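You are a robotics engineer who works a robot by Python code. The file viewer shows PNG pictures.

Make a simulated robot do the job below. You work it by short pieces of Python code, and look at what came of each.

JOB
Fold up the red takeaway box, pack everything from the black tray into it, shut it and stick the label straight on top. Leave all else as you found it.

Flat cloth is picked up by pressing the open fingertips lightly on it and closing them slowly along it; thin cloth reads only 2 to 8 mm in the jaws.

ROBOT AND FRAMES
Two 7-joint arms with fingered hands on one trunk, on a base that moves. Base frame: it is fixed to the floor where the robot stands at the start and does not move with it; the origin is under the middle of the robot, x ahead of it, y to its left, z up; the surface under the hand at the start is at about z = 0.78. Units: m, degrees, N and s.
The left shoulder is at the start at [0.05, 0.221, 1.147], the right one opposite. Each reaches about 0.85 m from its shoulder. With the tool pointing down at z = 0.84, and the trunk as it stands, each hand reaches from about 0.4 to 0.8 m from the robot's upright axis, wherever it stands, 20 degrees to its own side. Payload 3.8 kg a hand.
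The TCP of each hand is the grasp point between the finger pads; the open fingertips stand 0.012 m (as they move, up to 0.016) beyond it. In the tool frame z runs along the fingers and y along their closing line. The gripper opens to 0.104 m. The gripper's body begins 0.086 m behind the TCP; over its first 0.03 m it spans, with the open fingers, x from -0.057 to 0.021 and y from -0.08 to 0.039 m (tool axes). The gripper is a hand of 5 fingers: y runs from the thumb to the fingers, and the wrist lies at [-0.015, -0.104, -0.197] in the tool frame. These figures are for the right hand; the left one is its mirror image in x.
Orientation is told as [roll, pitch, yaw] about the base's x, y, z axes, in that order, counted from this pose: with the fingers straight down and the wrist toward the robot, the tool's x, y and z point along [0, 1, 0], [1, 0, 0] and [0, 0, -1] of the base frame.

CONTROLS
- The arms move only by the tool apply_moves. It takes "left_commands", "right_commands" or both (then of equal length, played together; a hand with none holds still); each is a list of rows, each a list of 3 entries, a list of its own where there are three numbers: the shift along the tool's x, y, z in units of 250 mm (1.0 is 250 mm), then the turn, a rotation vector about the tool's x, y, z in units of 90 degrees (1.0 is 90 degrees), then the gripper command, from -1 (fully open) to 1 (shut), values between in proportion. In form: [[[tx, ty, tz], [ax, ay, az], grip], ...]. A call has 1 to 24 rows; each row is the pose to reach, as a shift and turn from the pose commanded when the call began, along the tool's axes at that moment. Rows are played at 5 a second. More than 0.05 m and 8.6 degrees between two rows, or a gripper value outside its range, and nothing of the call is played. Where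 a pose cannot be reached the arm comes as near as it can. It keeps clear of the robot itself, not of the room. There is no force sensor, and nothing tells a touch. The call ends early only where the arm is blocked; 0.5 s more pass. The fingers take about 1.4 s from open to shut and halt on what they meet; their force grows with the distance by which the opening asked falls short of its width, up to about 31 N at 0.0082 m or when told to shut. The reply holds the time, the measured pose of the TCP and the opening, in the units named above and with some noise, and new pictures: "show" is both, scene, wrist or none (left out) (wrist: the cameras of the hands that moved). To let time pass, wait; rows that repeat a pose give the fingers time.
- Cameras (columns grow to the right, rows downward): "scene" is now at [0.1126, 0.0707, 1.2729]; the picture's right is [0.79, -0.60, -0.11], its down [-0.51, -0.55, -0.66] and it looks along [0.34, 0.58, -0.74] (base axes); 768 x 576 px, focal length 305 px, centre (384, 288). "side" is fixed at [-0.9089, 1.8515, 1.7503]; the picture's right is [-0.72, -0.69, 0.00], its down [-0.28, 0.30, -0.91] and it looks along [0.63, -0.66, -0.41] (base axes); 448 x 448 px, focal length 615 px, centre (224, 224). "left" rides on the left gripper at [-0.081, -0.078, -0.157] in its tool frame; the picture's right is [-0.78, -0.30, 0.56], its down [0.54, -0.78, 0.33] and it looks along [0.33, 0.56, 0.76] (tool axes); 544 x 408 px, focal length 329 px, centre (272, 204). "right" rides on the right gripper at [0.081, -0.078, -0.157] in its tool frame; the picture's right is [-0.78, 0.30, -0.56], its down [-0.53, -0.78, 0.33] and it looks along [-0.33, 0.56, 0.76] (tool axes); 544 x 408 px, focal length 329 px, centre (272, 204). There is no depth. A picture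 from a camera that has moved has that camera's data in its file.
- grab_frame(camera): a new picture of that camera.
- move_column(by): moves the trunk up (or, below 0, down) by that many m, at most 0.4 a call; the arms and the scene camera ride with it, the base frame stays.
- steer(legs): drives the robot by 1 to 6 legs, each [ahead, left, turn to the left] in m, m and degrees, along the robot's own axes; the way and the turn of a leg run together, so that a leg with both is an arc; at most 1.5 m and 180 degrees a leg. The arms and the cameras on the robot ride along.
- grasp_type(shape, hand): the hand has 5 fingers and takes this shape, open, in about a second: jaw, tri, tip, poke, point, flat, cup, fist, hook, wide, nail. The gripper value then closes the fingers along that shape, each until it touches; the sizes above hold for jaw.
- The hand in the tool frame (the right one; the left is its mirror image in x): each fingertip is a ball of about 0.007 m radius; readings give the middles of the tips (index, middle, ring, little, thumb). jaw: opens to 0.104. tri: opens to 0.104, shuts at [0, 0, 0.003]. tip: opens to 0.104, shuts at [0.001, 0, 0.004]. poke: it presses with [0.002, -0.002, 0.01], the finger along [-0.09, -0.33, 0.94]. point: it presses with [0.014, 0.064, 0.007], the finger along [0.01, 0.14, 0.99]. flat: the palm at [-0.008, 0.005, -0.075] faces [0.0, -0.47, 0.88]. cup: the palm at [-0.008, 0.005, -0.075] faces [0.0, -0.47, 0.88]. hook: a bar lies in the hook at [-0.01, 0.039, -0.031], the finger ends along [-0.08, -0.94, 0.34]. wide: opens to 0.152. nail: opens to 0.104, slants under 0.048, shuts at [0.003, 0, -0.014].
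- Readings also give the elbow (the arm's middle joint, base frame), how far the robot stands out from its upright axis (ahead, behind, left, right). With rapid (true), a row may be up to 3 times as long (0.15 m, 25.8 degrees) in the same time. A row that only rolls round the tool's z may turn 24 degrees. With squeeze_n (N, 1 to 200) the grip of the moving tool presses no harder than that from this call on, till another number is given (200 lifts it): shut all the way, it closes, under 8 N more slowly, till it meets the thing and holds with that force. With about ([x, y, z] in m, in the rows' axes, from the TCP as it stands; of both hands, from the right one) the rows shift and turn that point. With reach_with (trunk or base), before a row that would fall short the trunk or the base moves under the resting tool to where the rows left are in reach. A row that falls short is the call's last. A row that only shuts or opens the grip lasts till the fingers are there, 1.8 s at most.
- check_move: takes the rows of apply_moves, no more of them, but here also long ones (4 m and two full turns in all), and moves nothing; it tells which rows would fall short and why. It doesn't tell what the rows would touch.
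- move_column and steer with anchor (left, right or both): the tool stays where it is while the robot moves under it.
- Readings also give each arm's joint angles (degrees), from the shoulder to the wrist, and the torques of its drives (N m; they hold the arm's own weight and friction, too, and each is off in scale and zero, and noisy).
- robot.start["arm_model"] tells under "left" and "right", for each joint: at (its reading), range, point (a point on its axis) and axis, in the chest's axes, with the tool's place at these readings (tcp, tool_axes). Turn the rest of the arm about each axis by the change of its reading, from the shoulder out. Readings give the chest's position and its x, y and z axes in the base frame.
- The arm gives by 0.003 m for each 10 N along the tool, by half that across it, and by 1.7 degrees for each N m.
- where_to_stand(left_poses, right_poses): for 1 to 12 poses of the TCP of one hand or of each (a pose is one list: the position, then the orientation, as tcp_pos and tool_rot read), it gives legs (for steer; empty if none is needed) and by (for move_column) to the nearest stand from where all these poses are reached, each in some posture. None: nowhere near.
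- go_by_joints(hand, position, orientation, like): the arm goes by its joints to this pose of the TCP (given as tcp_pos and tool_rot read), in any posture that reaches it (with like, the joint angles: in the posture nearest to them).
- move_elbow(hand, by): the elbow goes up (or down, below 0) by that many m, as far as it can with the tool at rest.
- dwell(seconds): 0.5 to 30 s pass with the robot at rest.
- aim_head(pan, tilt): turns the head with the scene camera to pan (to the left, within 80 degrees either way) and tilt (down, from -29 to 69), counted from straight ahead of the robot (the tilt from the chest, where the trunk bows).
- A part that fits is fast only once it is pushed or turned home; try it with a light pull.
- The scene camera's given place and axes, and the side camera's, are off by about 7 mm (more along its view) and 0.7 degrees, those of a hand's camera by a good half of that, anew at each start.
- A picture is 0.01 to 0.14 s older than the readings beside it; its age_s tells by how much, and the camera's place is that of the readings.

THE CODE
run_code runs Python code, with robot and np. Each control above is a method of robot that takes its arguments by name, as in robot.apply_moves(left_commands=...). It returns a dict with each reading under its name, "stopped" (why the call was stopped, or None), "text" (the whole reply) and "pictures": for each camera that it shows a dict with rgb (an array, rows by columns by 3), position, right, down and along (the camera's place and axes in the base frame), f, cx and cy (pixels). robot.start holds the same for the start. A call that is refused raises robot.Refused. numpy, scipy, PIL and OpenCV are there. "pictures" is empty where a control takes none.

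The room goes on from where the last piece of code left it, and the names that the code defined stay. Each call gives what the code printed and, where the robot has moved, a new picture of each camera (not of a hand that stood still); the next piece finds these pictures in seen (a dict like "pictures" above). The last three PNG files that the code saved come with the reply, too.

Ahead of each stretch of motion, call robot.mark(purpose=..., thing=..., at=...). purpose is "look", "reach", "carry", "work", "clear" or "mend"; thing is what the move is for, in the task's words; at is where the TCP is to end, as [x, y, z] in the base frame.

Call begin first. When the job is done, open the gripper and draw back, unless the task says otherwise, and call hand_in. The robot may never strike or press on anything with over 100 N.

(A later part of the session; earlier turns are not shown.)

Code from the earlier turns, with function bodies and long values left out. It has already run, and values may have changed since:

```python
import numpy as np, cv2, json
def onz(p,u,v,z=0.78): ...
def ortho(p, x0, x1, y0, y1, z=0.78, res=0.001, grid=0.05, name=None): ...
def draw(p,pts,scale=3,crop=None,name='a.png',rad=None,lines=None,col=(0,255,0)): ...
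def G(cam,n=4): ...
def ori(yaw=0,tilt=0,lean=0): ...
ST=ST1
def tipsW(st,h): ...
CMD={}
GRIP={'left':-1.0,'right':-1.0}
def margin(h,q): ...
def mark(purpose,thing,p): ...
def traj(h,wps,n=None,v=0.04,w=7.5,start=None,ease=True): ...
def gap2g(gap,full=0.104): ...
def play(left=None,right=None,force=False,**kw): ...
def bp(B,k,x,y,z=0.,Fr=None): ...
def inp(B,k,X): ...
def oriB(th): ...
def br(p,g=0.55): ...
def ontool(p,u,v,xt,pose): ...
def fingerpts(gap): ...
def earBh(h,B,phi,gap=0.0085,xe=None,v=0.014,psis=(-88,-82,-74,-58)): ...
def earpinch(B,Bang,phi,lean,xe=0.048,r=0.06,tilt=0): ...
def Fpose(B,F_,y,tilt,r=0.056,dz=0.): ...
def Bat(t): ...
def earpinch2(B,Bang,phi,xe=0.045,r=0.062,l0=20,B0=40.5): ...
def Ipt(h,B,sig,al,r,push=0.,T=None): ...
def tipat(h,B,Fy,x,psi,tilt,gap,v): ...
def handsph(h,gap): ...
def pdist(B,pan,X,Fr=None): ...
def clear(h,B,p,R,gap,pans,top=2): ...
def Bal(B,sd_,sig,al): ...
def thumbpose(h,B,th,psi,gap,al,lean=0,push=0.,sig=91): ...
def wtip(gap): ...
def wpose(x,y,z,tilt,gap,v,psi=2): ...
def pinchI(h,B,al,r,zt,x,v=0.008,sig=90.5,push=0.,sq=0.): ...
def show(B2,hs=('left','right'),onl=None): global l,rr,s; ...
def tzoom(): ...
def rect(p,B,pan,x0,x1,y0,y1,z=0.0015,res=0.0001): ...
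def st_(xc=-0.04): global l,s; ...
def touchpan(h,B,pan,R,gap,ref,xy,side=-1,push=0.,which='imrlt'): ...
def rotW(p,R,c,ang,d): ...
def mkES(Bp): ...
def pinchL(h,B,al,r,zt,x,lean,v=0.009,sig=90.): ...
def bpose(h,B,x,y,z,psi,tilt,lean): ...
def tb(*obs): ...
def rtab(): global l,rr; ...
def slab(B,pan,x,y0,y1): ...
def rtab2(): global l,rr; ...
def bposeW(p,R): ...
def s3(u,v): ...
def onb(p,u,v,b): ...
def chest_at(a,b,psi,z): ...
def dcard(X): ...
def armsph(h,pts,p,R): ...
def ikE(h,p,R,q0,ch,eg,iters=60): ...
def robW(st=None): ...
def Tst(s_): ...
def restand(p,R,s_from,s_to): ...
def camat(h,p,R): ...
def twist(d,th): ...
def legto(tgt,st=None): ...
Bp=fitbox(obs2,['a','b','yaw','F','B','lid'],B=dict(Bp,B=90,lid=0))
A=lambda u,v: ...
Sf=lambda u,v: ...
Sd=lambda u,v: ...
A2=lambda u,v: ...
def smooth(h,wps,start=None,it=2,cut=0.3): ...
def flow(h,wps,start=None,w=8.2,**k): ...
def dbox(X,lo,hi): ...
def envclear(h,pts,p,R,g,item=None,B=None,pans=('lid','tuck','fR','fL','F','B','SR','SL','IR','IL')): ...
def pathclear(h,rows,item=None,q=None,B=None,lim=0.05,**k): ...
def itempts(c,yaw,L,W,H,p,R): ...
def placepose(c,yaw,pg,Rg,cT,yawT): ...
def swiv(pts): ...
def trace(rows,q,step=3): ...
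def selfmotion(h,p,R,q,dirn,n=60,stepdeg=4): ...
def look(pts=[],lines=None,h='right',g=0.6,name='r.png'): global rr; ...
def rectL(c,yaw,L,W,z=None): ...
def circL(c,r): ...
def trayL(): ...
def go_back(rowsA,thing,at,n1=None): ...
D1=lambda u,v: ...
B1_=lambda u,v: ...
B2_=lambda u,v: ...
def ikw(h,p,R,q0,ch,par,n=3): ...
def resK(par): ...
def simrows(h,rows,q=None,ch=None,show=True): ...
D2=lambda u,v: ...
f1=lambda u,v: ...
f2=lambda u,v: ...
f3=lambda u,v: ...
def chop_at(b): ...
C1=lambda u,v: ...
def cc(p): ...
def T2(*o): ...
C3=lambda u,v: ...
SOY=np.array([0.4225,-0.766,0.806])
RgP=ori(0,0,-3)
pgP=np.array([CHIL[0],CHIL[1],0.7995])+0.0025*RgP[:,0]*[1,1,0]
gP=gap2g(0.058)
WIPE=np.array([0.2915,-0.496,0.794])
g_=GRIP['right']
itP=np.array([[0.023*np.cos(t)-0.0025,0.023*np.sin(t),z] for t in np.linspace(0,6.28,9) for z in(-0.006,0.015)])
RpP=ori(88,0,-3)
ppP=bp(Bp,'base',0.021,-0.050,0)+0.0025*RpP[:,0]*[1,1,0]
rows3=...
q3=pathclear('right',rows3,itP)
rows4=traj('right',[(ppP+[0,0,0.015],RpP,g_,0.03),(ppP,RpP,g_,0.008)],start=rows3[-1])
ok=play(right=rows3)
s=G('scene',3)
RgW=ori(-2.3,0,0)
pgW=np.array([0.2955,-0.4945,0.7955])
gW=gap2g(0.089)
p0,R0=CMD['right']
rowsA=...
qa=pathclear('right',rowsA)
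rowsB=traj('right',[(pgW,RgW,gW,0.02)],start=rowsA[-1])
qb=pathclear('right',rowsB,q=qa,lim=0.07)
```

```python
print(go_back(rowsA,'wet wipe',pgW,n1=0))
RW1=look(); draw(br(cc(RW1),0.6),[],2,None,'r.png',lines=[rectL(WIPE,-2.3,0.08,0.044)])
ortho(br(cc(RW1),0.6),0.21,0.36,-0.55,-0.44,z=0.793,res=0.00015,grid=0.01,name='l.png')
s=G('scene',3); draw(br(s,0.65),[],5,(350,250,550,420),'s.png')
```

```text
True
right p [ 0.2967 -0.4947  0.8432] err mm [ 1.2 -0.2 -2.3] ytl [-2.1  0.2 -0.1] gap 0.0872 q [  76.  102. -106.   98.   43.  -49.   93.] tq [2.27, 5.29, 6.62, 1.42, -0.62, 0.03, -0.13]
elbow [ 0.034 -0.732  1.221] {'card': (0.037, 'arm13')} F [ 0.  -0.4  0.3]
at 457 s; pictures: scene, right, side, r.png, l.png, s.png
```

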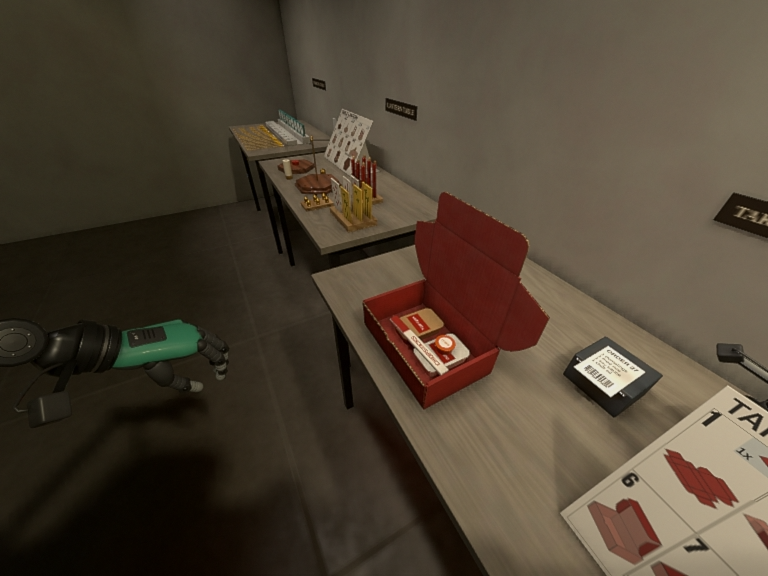

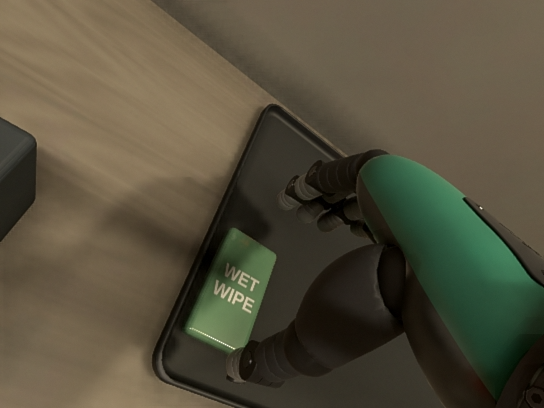

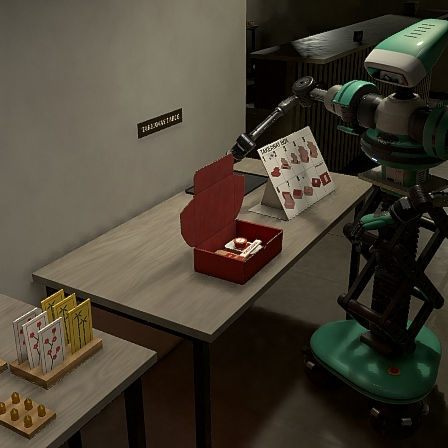

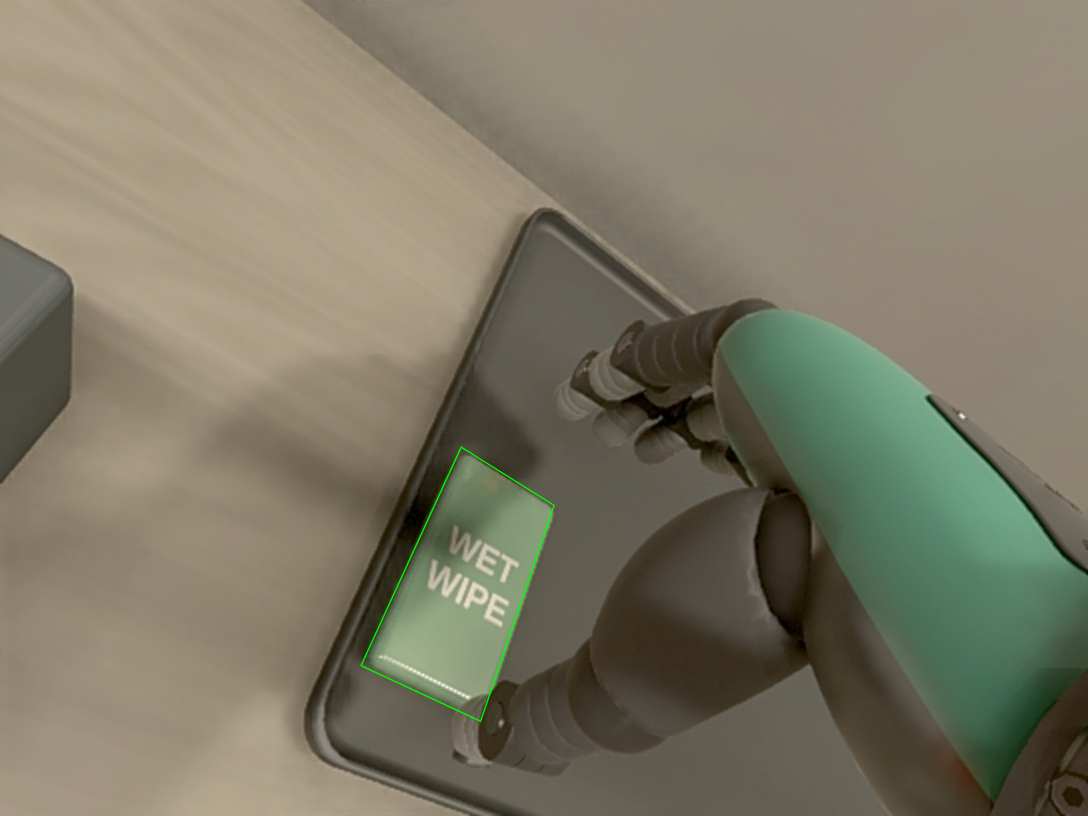

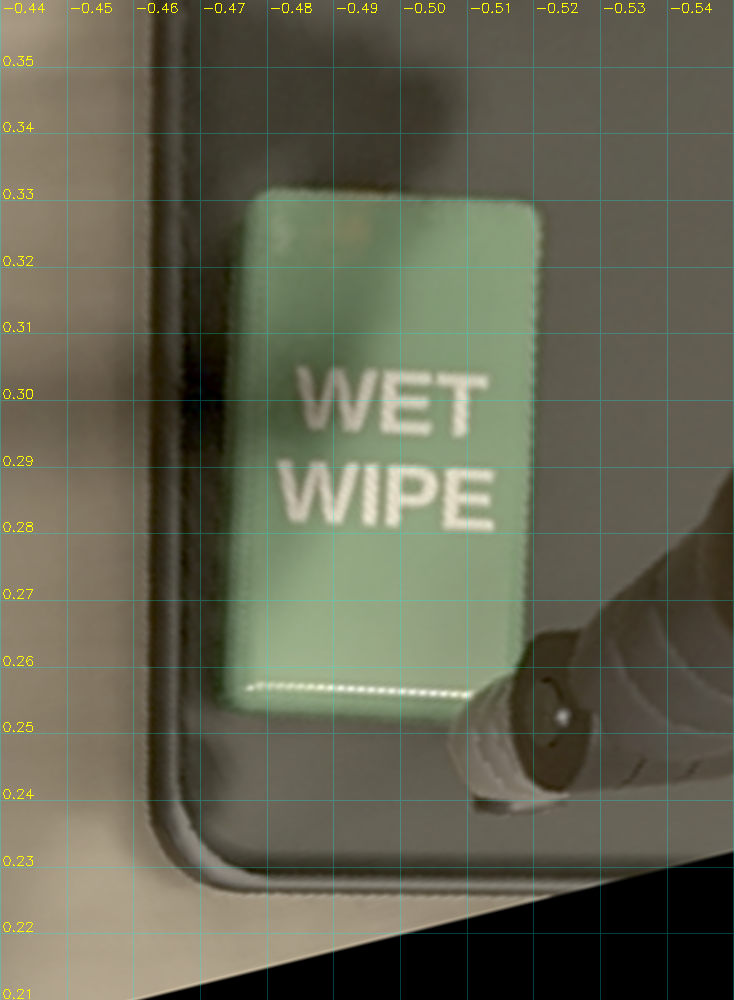

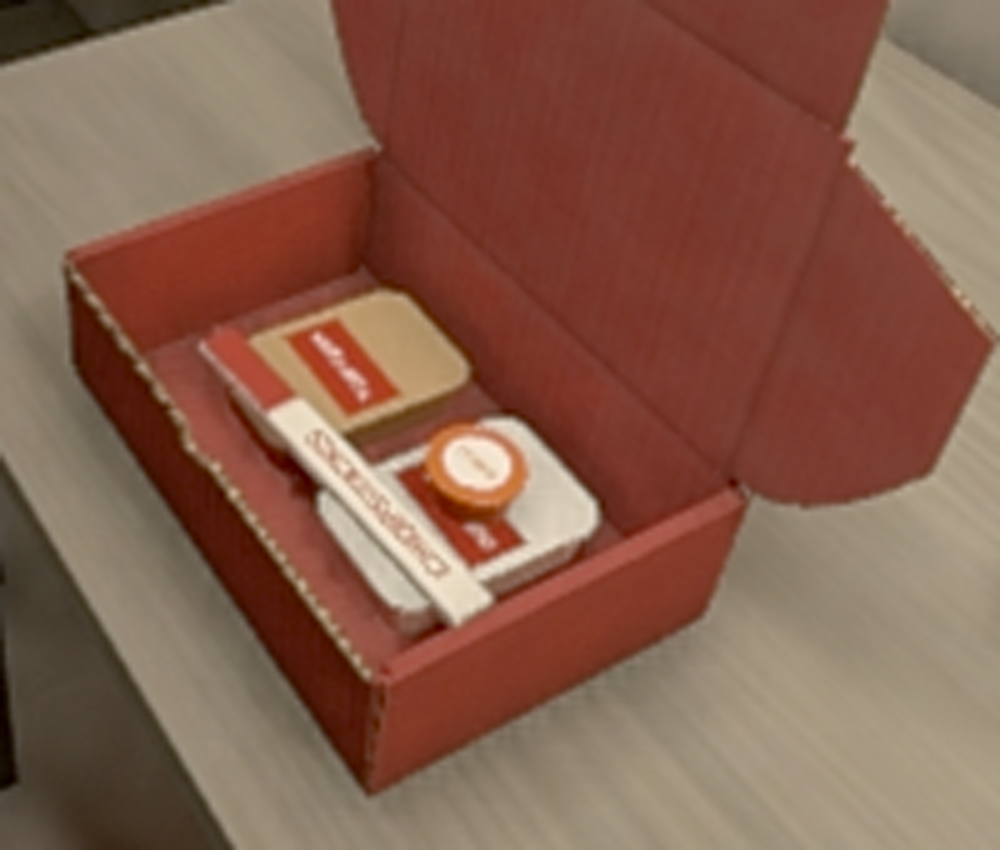

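```python
pgW=np.array([0.2918,-0.4950,0.7955])
rowsB=traj('right',[(pgW+[0,0,0.015],RgW,gW,0.02),(pgW,RgW,gW,0.008)]); rowsB+=[(pgW,RgW,gap2g(0.066))]
print(play(right=rowsB,squeeze_n=10)); RW2=look(); print(np.array(tipsW(ST,'right')).round(4))
```

```text
True
right p [ 0.293  -0.4941  0.7956] err mm [1.2 0.9 0.1] ytl [-2.1  0.2  0.2] gap 0.0776 q [  73.   96. -110.   93.   38.  -44.  102.] tq [2.51, 5.84, 4.93, 1.2, -0.18, 0.17, -0.17]
elbow [ 0.049 -0.71   1.211] {'card': (0.018, 'arm13')} F [ 0.6 -1.   3.8]
[[ 0.3395 -0.4899  0.792 ]
 [ 0.3383 -0.5068  0.7919]
 [ 0.3369 -0.5236  0.7957]
 [ 0.336  -0.5386  0.8083]
 [ 0.2477 -0.4925  0.7926]]
at 460 s; pictures: scene, right, side, r.png
```

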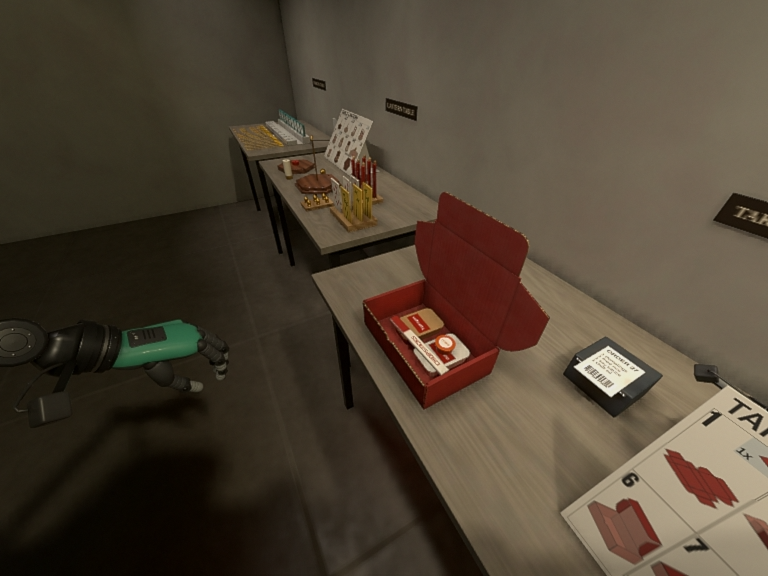

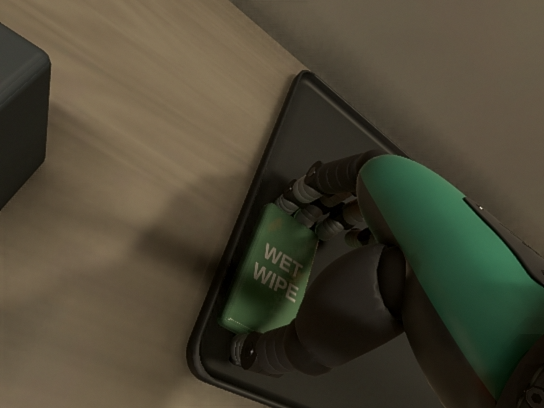

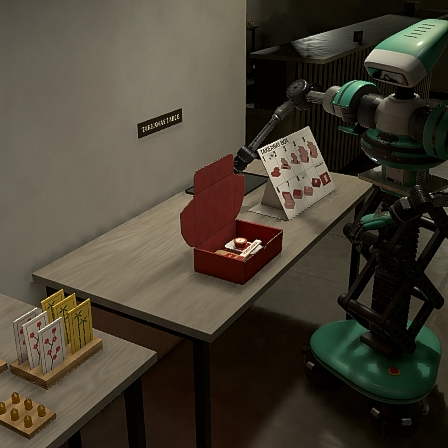

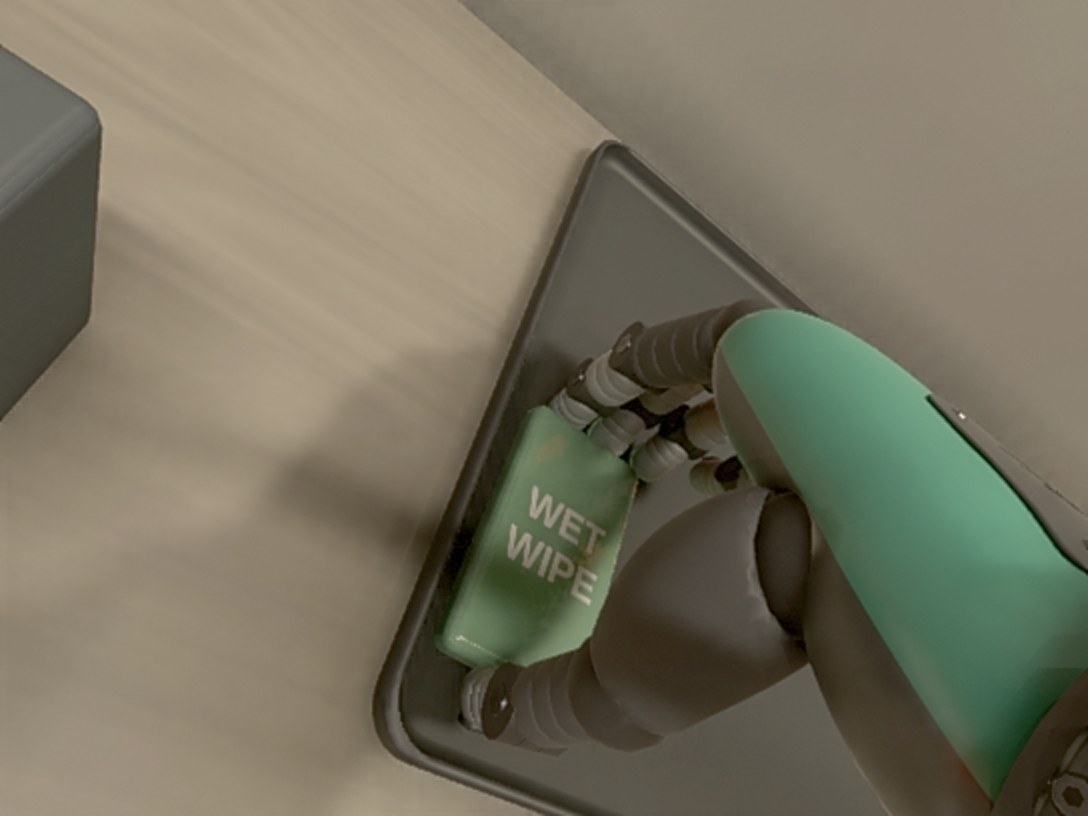

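```python
g_=GRIP['right']; p0,R0=CMD['right']
itW=np.array([[x-0.004,y,z] for x in(-0.022,0.022) for y in(-0.04,0,0.04) for z in(0.001,0.011)])
RpW=ori(90,0,-1); ppW=bp(Bp,'base',0.0165,0.049,0); ppW[2]=0.8205
rows3=traj('right',[(p0+[0.001,0,0.02],R0,g_,0.012)])
rows3+=flow('right',[(p0+[0.004,0,0.09],R0,g_,0.03),((0.28,-0.44,1.03),ori(15,0,0)),((0.15,-0.32,1.125),ori(38,0,0)),((-0.04,-0.24,1.12),ori(62,0,-1)),((-0.07,-0.04,1.03),ori(85,0,-1)),(ppW+[-0.01,-0.003,0.10],RpW)],start=rows3[-1])
q3=pathclear('right',rows3,itW)
rows4=traj('right',[(ppW+[0,0,0.015],RpW,g_,0.03),(ppW,RpW,g_,0.008)],start=rows3[-1])+[(ppW,RpW,gap2g(0.091))]; q4=pathclear('right',rows4,itW,q=q3)
mark('carry','wet wipe',ppW)
ok=play(right=rows3[:4]); print(ok,ST['right_finger_gap'])
if ok and ST['right_finger_gap']>0.073: print(play(right=rows3[4:]),ST['right_finger_gap'])
look()
```

```text
right 24 rows worst [0. 0.] margin 14 q [ 77.  34. -79.  71.  66. -51.  16.] elbow [ 0.01 -0.41  1.15]
   wrist 0.32..0.54 max dq 10 {'card': (0.021, 'arm13', 0), 'lid': (0.026, 'l4', 23), 'tuck': (0.023, 'l1', 16), 'fL': (0.038, 'l2', 23)}
right 7 rows worst [0. 0.] margin 51 q [ 69.  28. -81.  57.  66. -39.   9.] elbow [-0.02 -0.4   1.11]
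   wrist 0.54..0.57 max dq 4 {'lid': (0.014, 'arm17', 6), 'tuck': (0.016, 'arm17', 2), 'fR': (0.027, 'arm14', 6), 'fL': (0.024, 'l2', 6), 'B': (0.018, 'l2', 4), 'SL': (0.016, 'r2', 6), 'IL': (0.009, 'r2', 6)}
True 0.0773
True 0.0784
right p [-0.0447  0.0167  0.9213] err mm [-1.2 -0.6  0.8] ytl [90.1 -0.  -1. ] gap 0.0784 q [ 79.  34. -83.  71.  68. -49.  17.] tq [14.55, 1.95, 7.31, 3.24, -0.23, 0.86, -0.11]
elbow [ 0.008 -0.409  1.154] {'lid': (0.027, 'l4'), 'tuck': (0.027, 'arm17'), 'fL': (0.038, 'l2'), 'IL': (0.058, 'm0')} F [ 0.3 -1.2  1.1]
at 465 s; pictures: scene, right, side, r.png
```

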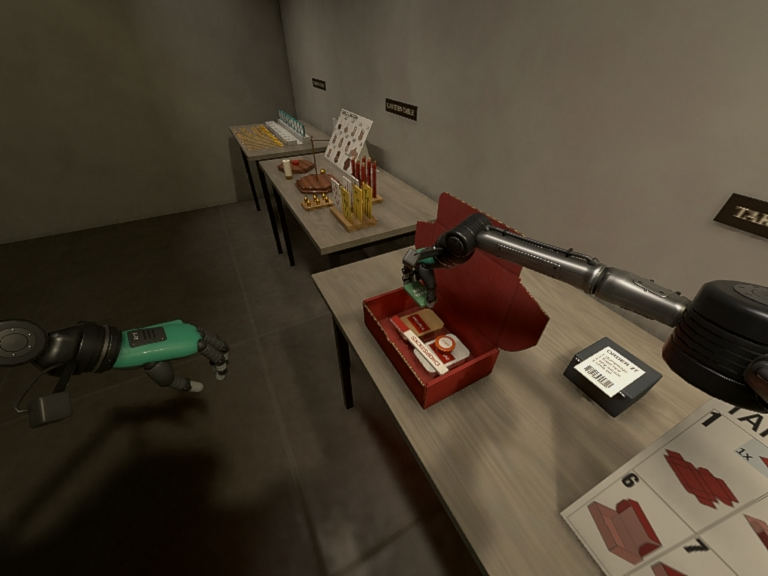

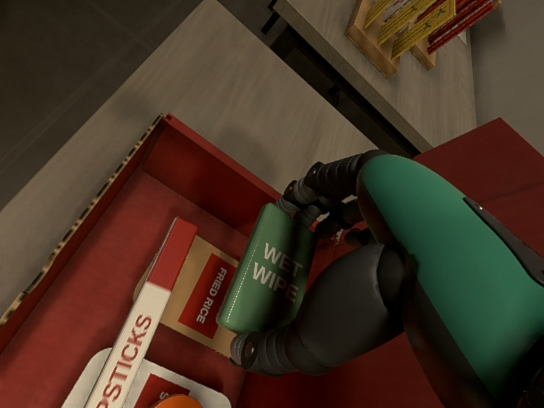

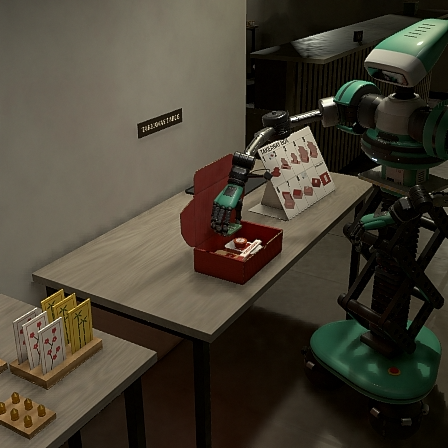

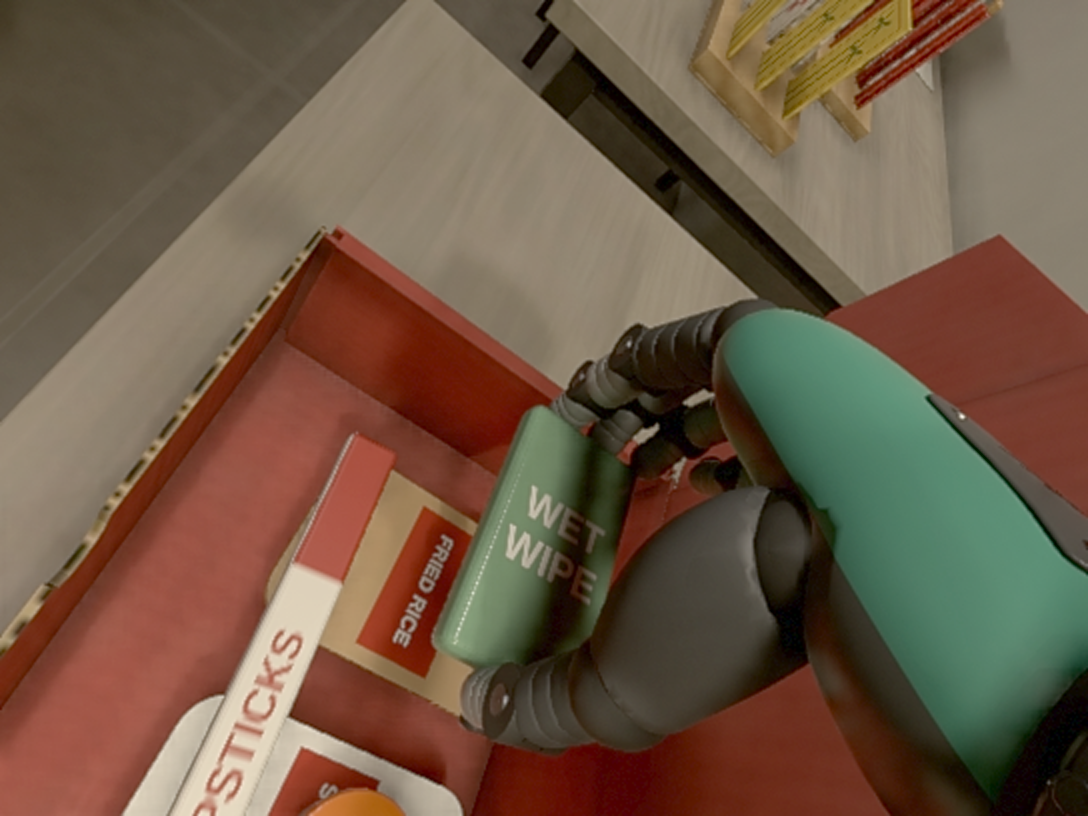

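```python
rows4=traj('right',[(ppW+[0,0,0.015],RpW,g_,0.03),(ppW,RpW,g_,0.008)])+[(ppW,RpW,gap2g(0.091))]
print(play(right=rows4)); RW3=look()
p0,R0=CMD['right']; gP=gap2g(0.060)
for yw,tl,ln in ((-10,6,-3),(-25,6,-3),(-40,6,-3),(5,6,-3),(-25,6,3)):
    RgS=ori(yw,tl,ln); pgS=np.array([SOY[0],SOY[1],0.7995])+0.0025*RgS[:,0]*[1,1,0]
    rowsA=flow('right',[(p0+[-0.006,-0.003,0.10],R0,None,0.035),((-0.075,-0.08,1.04),ori(75,0,-3)),((-0.03,-0.26,1.12),ori(48,0,-2)),((0.18,-0.38,1.115),ori(15,0,0),gP),((0.35,-0.62,1.01),ori(yw-5,3,0)),(pgS+[-0.01,0.005,0.10],RgS),(pgS+[0,0,0.05],RgS,gP,0.03)])
    rowsB=traj('right',[(pgS,RgS,gP,0.02)],start=rowsA[-1]); print(yw,tl,ln); qa=pathclear('right',rowsA+rowsB,pans=('tuck',))
```

```text
True
right p [-0.0343  0.0201  0.8193] err mm [-0.8 -0.2 -1.2] ytl [90.   0.1 -0.9] gap 0.0905 q [ 70.  28. -83.  57.  67. -38.  10.] tq [15.25, 2.3, 6.35, 3.49, -0.09, 0.83, -0.14]
elbow [-0.017 -0.4    1.111] {'lid': (0.015, 'arm17'), 'tuck': (0.022, 'arm17'), 'fR': (0.027, 'arm14'), 'fL': (0.025, 'l2'), 'B': (0.019, 'l2'), 'SL': (0.016, 'r2'), 'IL': (0.009, 'r2')} F [ 0.3 -0.3 -0. ]
-10 6 -3
right 34 rows worst [0.04  5.165] margin 2 q [  90.   96. -145.   49.   87.   -8.   60.] elbow [ 0.04 -0.72  1.19]
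   wrist 0.30..0.59 max dq 10 {'wall': (0.025, 'i2', 29), 'tuck': (0.016, 'arm17', 0)}
-25 6 -3
right 34 rows worst [0.004 0.506] margin 2 q [  82.   91. -145.   48.   78.  -19.   85.] elbow [ 0.05 -0.7   1.19]
   wrist 0.30..0.59 max dq 10 {'wall': (0.026, 'i2', 29), 'tuck': (0.016, 'arm17', 0)}
-40 6 -3
right 34 rows worst [0. 0.] margin 9 q [  72.   85. -138.   42.   89.  -30.   90.] elbow [ 0.06 -0.67  1.18]
   wrist 0.30..0.60 max dq 10 {'wall': (0.031, 'i2', 33), 'tuck': (0.016, 'arm17', 0)}
5 6 -3
right 34 rows worst [0.023 3.263] margin 2 q [ 134.  115. -145.   43.   96.  -21.   -5.] elbow [ 0.   -0.76  1.13]
   wrist 0.30..0.60 max dq 10 {'card': (0.012, 'arm10', 33), 'wall': (0.025, 'r2', 29), 'tuck': (0.016, 'arm17', 0)}
-25 6 3
right 34 rows worst [0.018 2.349] margin 2 q [  85.   94. -145.   50.   75.  -14.   89.] elbow [ 0.05 -0.71  1.19]
   wrist 0.30..0.59 max dq 10 {'wall': (0.028, 'i2', 33), 'tuck': (0.016, 'arm17', 0)}
at 468 s; pictures: scene, right, side, r.png
```

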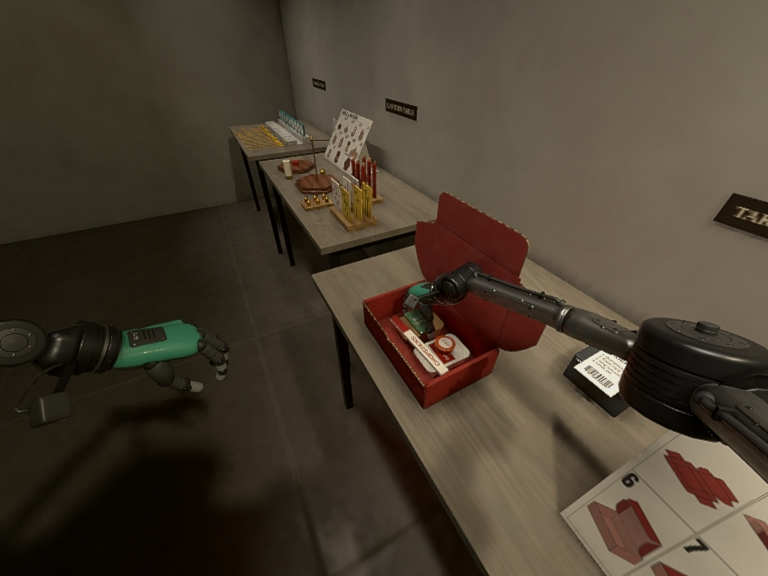

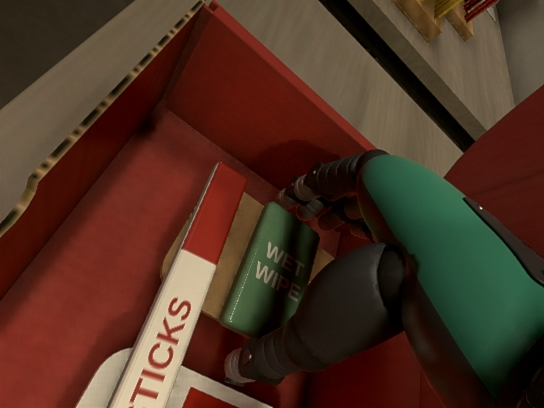

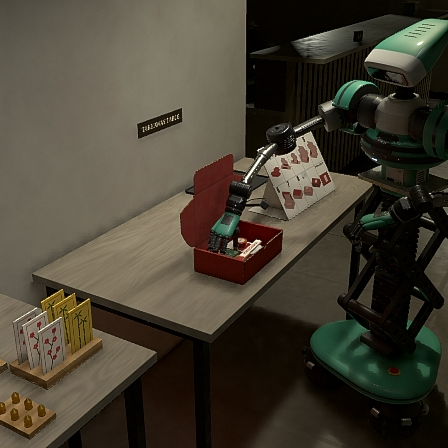

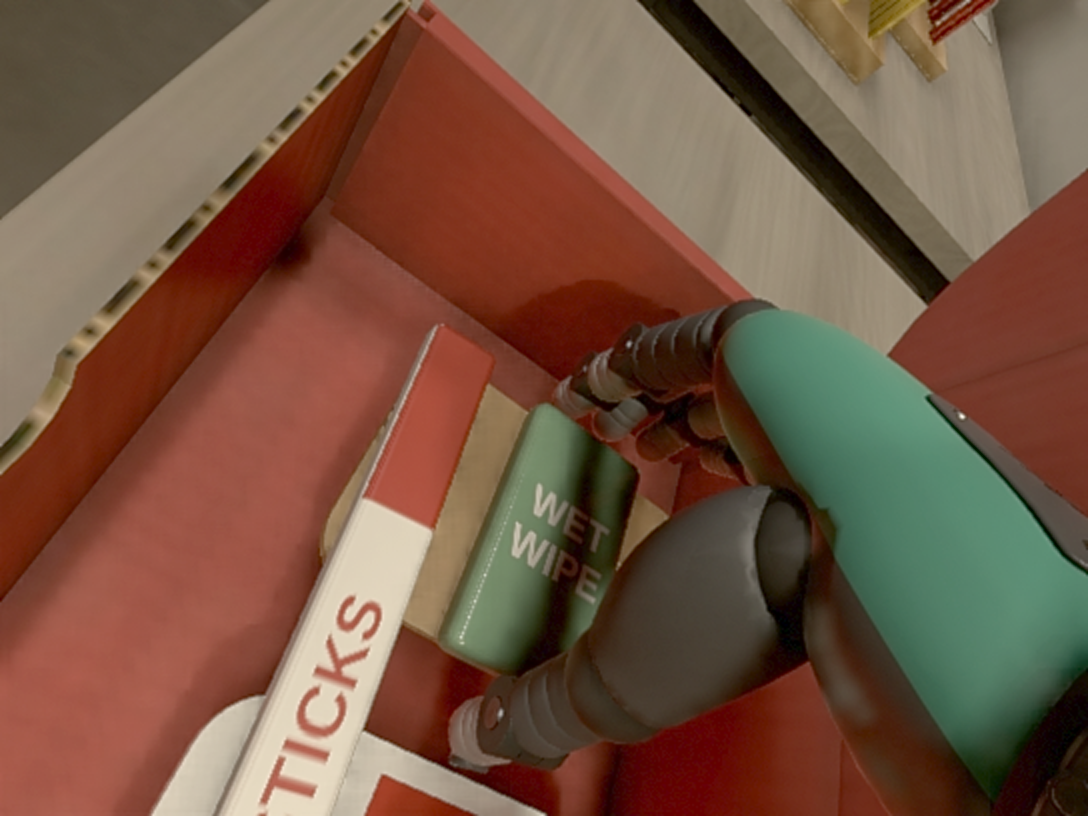

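```python
yw=-43; RgS=ori(yw,6,-3); pgS=np.array([SOY[0],SOY[1],0.7995])+0.0025*RgS[:,0]*[1,1,0]
rowsA=flow('right',[(p0+[-0.006,-0.003,0.10],R0,None,0.035),((-0.075,-0.08,1.04),ori(75,0,-3)),((-0.03,-0.26,1.12),ori(45,0,-2)),((0.18,-0.38,1.115),ori(8,0,0),gP),((0.35,-0.62,1.01),ori(yw-3,3,0)),(pgS+[-0.01,0.005,0.10],RgS),(pgS+[0,0,0.05],RgS,gP,0.03)])
rowsB=traj('right',[(pgS,RgS,gP,0.02)],start=rowsA[-1]); qa=pathclear('right',rowsA+rowsB)
print(go_back(rowsA,'soy pot',pgS))
RS1=look(); draw(br(cc(RS1),0.6),[],2,None,'r.png',lines=[circL(SOY,0.0225)])
s=G('scene',3); draw(br(s,0.65),[],5,(350,250,550,420),'s.png')
```

```text
right 34 rows worst [0. 0.] margin 10 q [  69.   83. -136.   40.   92.  -33.   90.] elbow [ 0.06 -0.66  1.18]
   wrist 0.30..0.60 max dq 10 {'wall': (0.032, 'i2', 29), 'lid': (0.015, 'arm17', 0), 'tuck': (0.016, 'arm17', 0), 'fR': (0.028, 'arm14', 0), 'fL': (0.026, 'l2', 0), 'B': (0.021, 'l1', 0), 'SL': (0.017, 'i2', 0), 'IL': (0.011, 'm2', 0)}
True
right p [ 0.428  -0.7621  0.8477] err mm [ 3.8  2.1 -1.8] ytl [-42.9   5.6  -2.7] gap 0.0609 q [  76.   95. -121.   50.   73.  -43.   89.] tq [0.64, 7.89, 3.6, -1.73, -0.61, 0.03, -0.09]
elbow [ 0.05  -0.704  1.201] {'wall': (0.028, 'i2')} F [-0.9  0.2  1.3]
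at 475 s; pictures: scene, right, side, r.png, s.png
```

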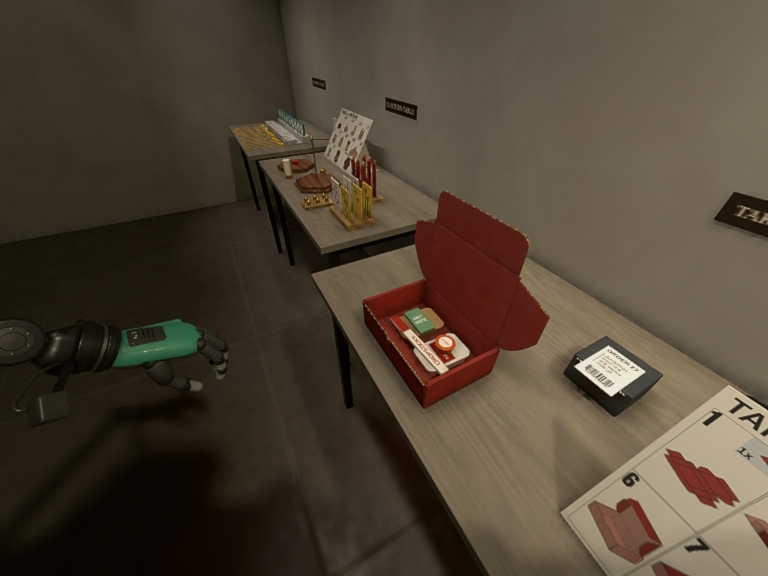

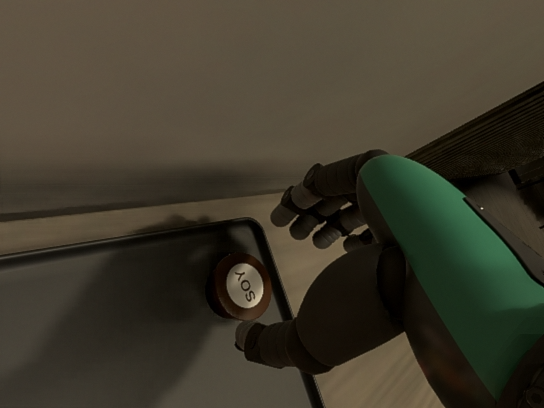

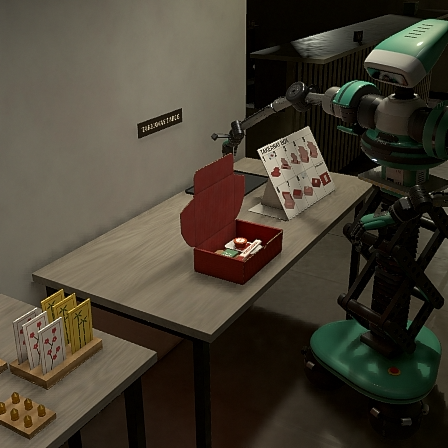

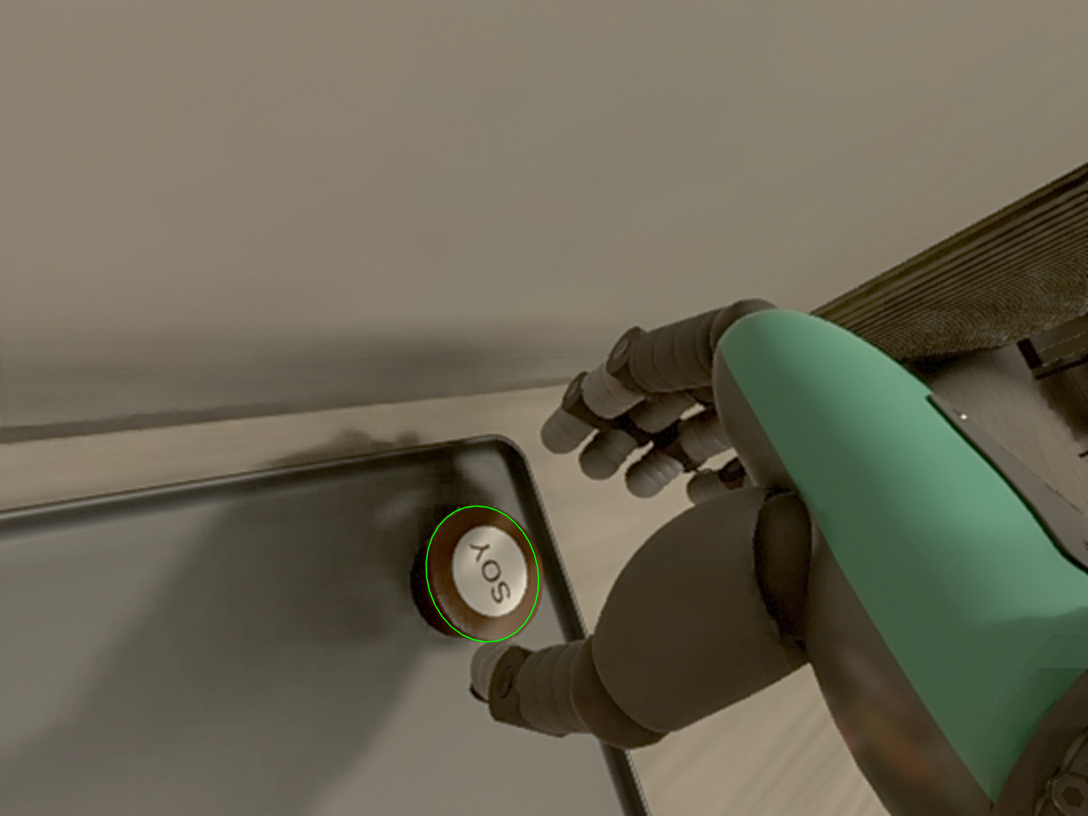

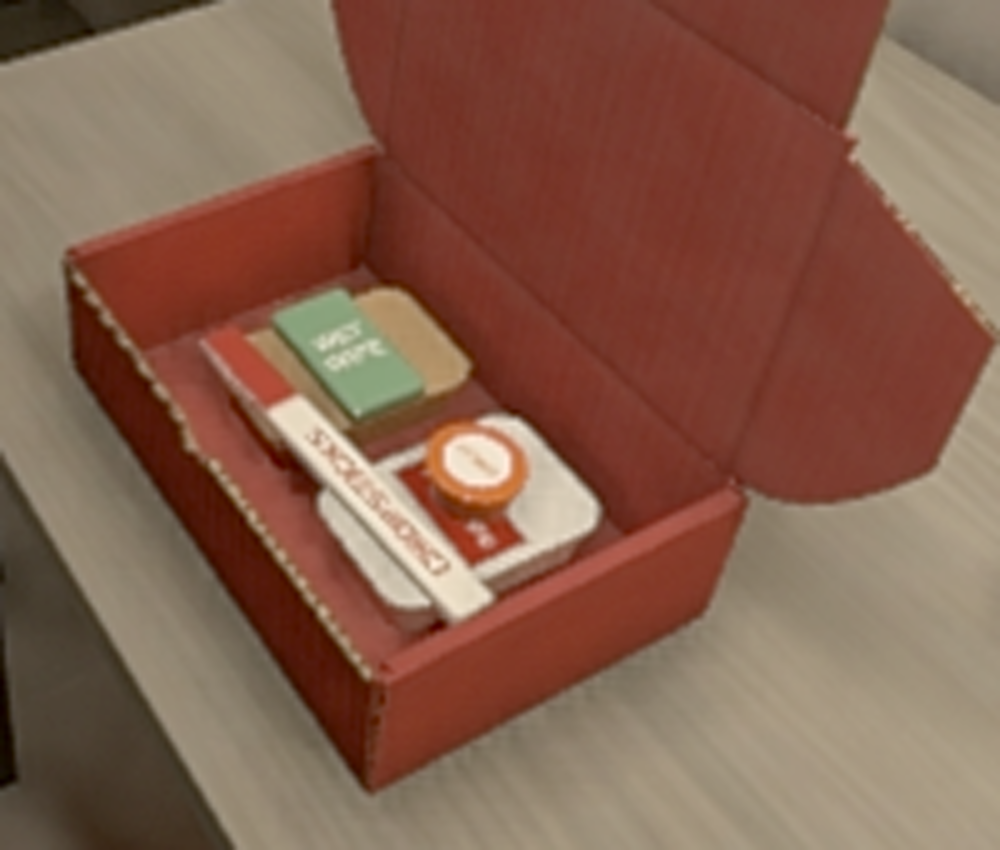

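```python
SOY=onz(cc(RS1),245,285.5,0.806); print(SOY)
pgS=np.array([SOY[0],SOY[1],0.8005])+0.0025*RgS[:,0]*[1,1,0]-[0.0035,0.002,0]
rowsB=traj('right',[(pgS,RgS,gP,0.018)]); rowsB+=[(pgS,RgS,gap2g(0.030))]; pathclear('right',rowsB)
print(play(right=rowsB,squeeze_n=10)); look(); print(ST['right_fingertips'])
```

```text
[ 0.4221 -0.7677  0.806 ]
right 5 rows worst [0. 0.] margin 16 q [  68.   86. -131.   43.   86.  -34.   92.] elbow [ 0.06 -0.67  1.18]
   wrist 0.59..0.60 max dq 6 {'wall': (0.033, 'i2', 0)}
True
right p [ 0.4219 -0.765   0.8   ] err mm [ 1.6  2.9 -0.5] ytl [-42.9   5.6  -2.7] gap 0.0371 q [  65.   85. -130.   41.   90.  -33.   90.] tq [0.77, 10.5, 0.65, -2.74, -0.49, 0.11, -0.09]
elbow [ 0.06  -0.668  1.175] {'card': (0.058, 'arm10'), 'wall': (0.04, 'i2')} F [-4.8  3.   8.2]
[[0.0067, 0.0255, 0.0039], [-0.0109, 0.0244, 0.0041], [-0.0275, 0.0189, -0.0012], [-0.0426, 0.0204, -0.0117], [0.0, -0.0282, 0.0035]]
at 477 s; pictures: scene, right, side, r.png
```

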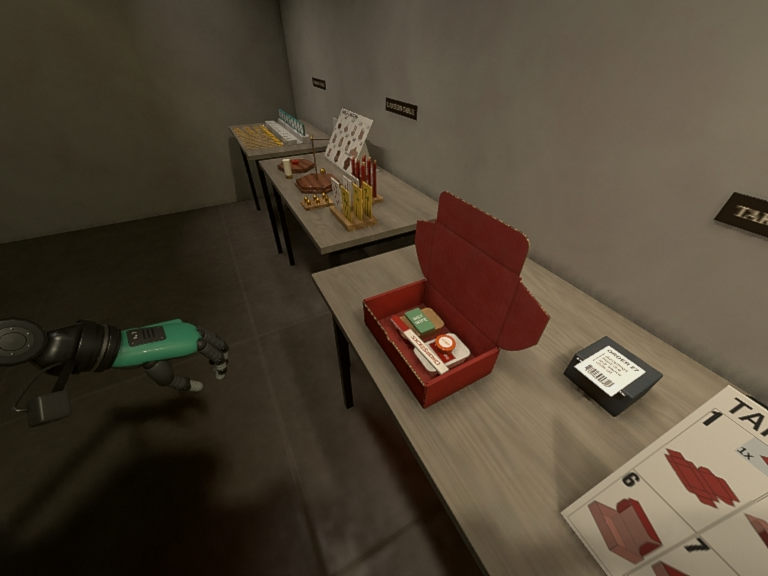

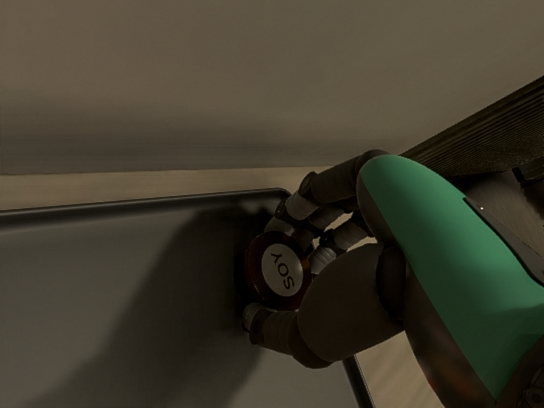

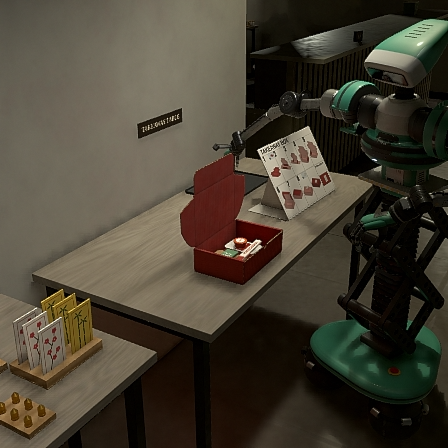

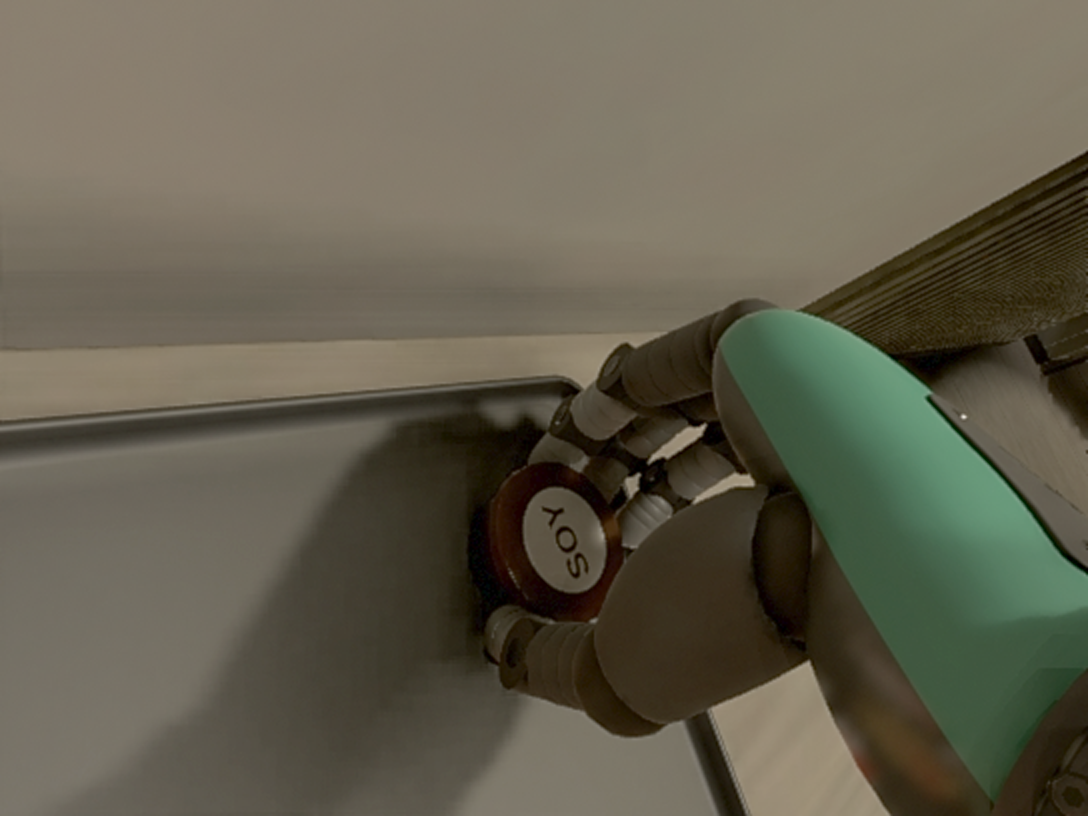

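```python
cw=np.mean([onz(s,350+u/5,250+v/5,0.819) for u,v in ((272,312),(345,289),(425,388),(352,415))],axis=0); cw2=onz(cc(RW3),557/2,540/2,0.819); print(inp(Bp,'base',cw).round(4),inp(Bp,'base',cw2).round(4))
g_=GRIP['right']; p0,R0=CMD['right']
RpS=ori(90,6,-3); ppS=bp(Bp,'base',0.0185,0.048,0)+0.0025*RpS[:,0]*[1,1,0]; ppS[2]=0.8345
rows3a=traj('right',[(p0+[-0.002,0.002,0.07],R0,g_,0.02)])
rows3=flow('right',[((0.35,-0.62,1.01),ori(-35,6,-3)),((0.17,-0.36,1.125),ori(15,6,-3)),((-0.04,-0.24,1.12),ori(55,6,-3)),((-0.07,-0.04,1.03),ori(85,6,-3)),(ppS+[-0.01,-0.003,0.09],RpS)],start=rows3a[-1])
q3=pathclear('right',rows3a+rows3,itP)
rows4=traj('right',[(ppS+[0,0,0.015],RpS,g_,0.03),(ppS,RpS,g_,0.008)],start=rows3[-1]); q4=pathclear('right',rows4+[(ppS,RpS,gap2g(0.058))],itP,q=q3)
mark('carry','soy pot',ppS)
ok=play(right=rows3a); print(ok,ST['right_finger_gap']); RS2=G('right',3); draw(br(RS2,0.6),[],2,None,'l.png')
if ok and ST['right_finger_gap']>0.033: ok=play(right=rows3); print(ok,ST['right_finger_gap'])
RS3=look(); 
```

```text
[0.0193 0.0509 0.0375] [0.0176 0.0501 0.0375]
right 30 rows worst [0. 0.] margin 8 q [ 75.  38. -79.  78.  58. -45.  22.] elbow [ 0.02 -0.43  1.14]
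   wrist 0.29..0.60 max dq 10 {'wall': (0.045, 'i2', 0), 'lid': (0.03, 'l4', 29), 'tuck': (0.03, 'l2', 23)}
right 7 rows worst [0. 0.] margin 56 q [ 69.  33. -82.  67.  56. -35.  19.] elbow [ 0.   -0.42  1.11]
   wrist 0.52..0.55 max dq 4 {'card': (0.046, 'arm7', 6), 'lid': (0.019, 'l4', 6), 'tuck': (0.022, 'arm17', 2), 'fR': (0.028, 'arm14', 5), 'fL': (0.034, 'l2', 6), 'B': (0.022, 'l1', 6), 'SL': (0.028, 'i2', 6), 'IL': (0.021, 'i2', 6)}
True 0.0368
True 0.035
right p [-0.044   0.0184  0.9269] err mm [0.  2.1 2.4] ytl [89.7  6.3 -3.1] gap 0.035 q [ 71.  37. -74.  77.  55. -48.  20.] tq [13.79, 2.51, 7.64, 3.99, -0.34, 0.95, -0.12]
elbow [ 0.015 -0.432  1.132] {'card': (0.048, 'arm7'), 'lid': (0.03, 'l4'), 'tuck': (0.033, 'arm17'), 'fL': (0.048, 'l2')} F [ 0.1 -1.5  0.9]
at 485 s; pictures: scene, right, side, l.png, r.png
```

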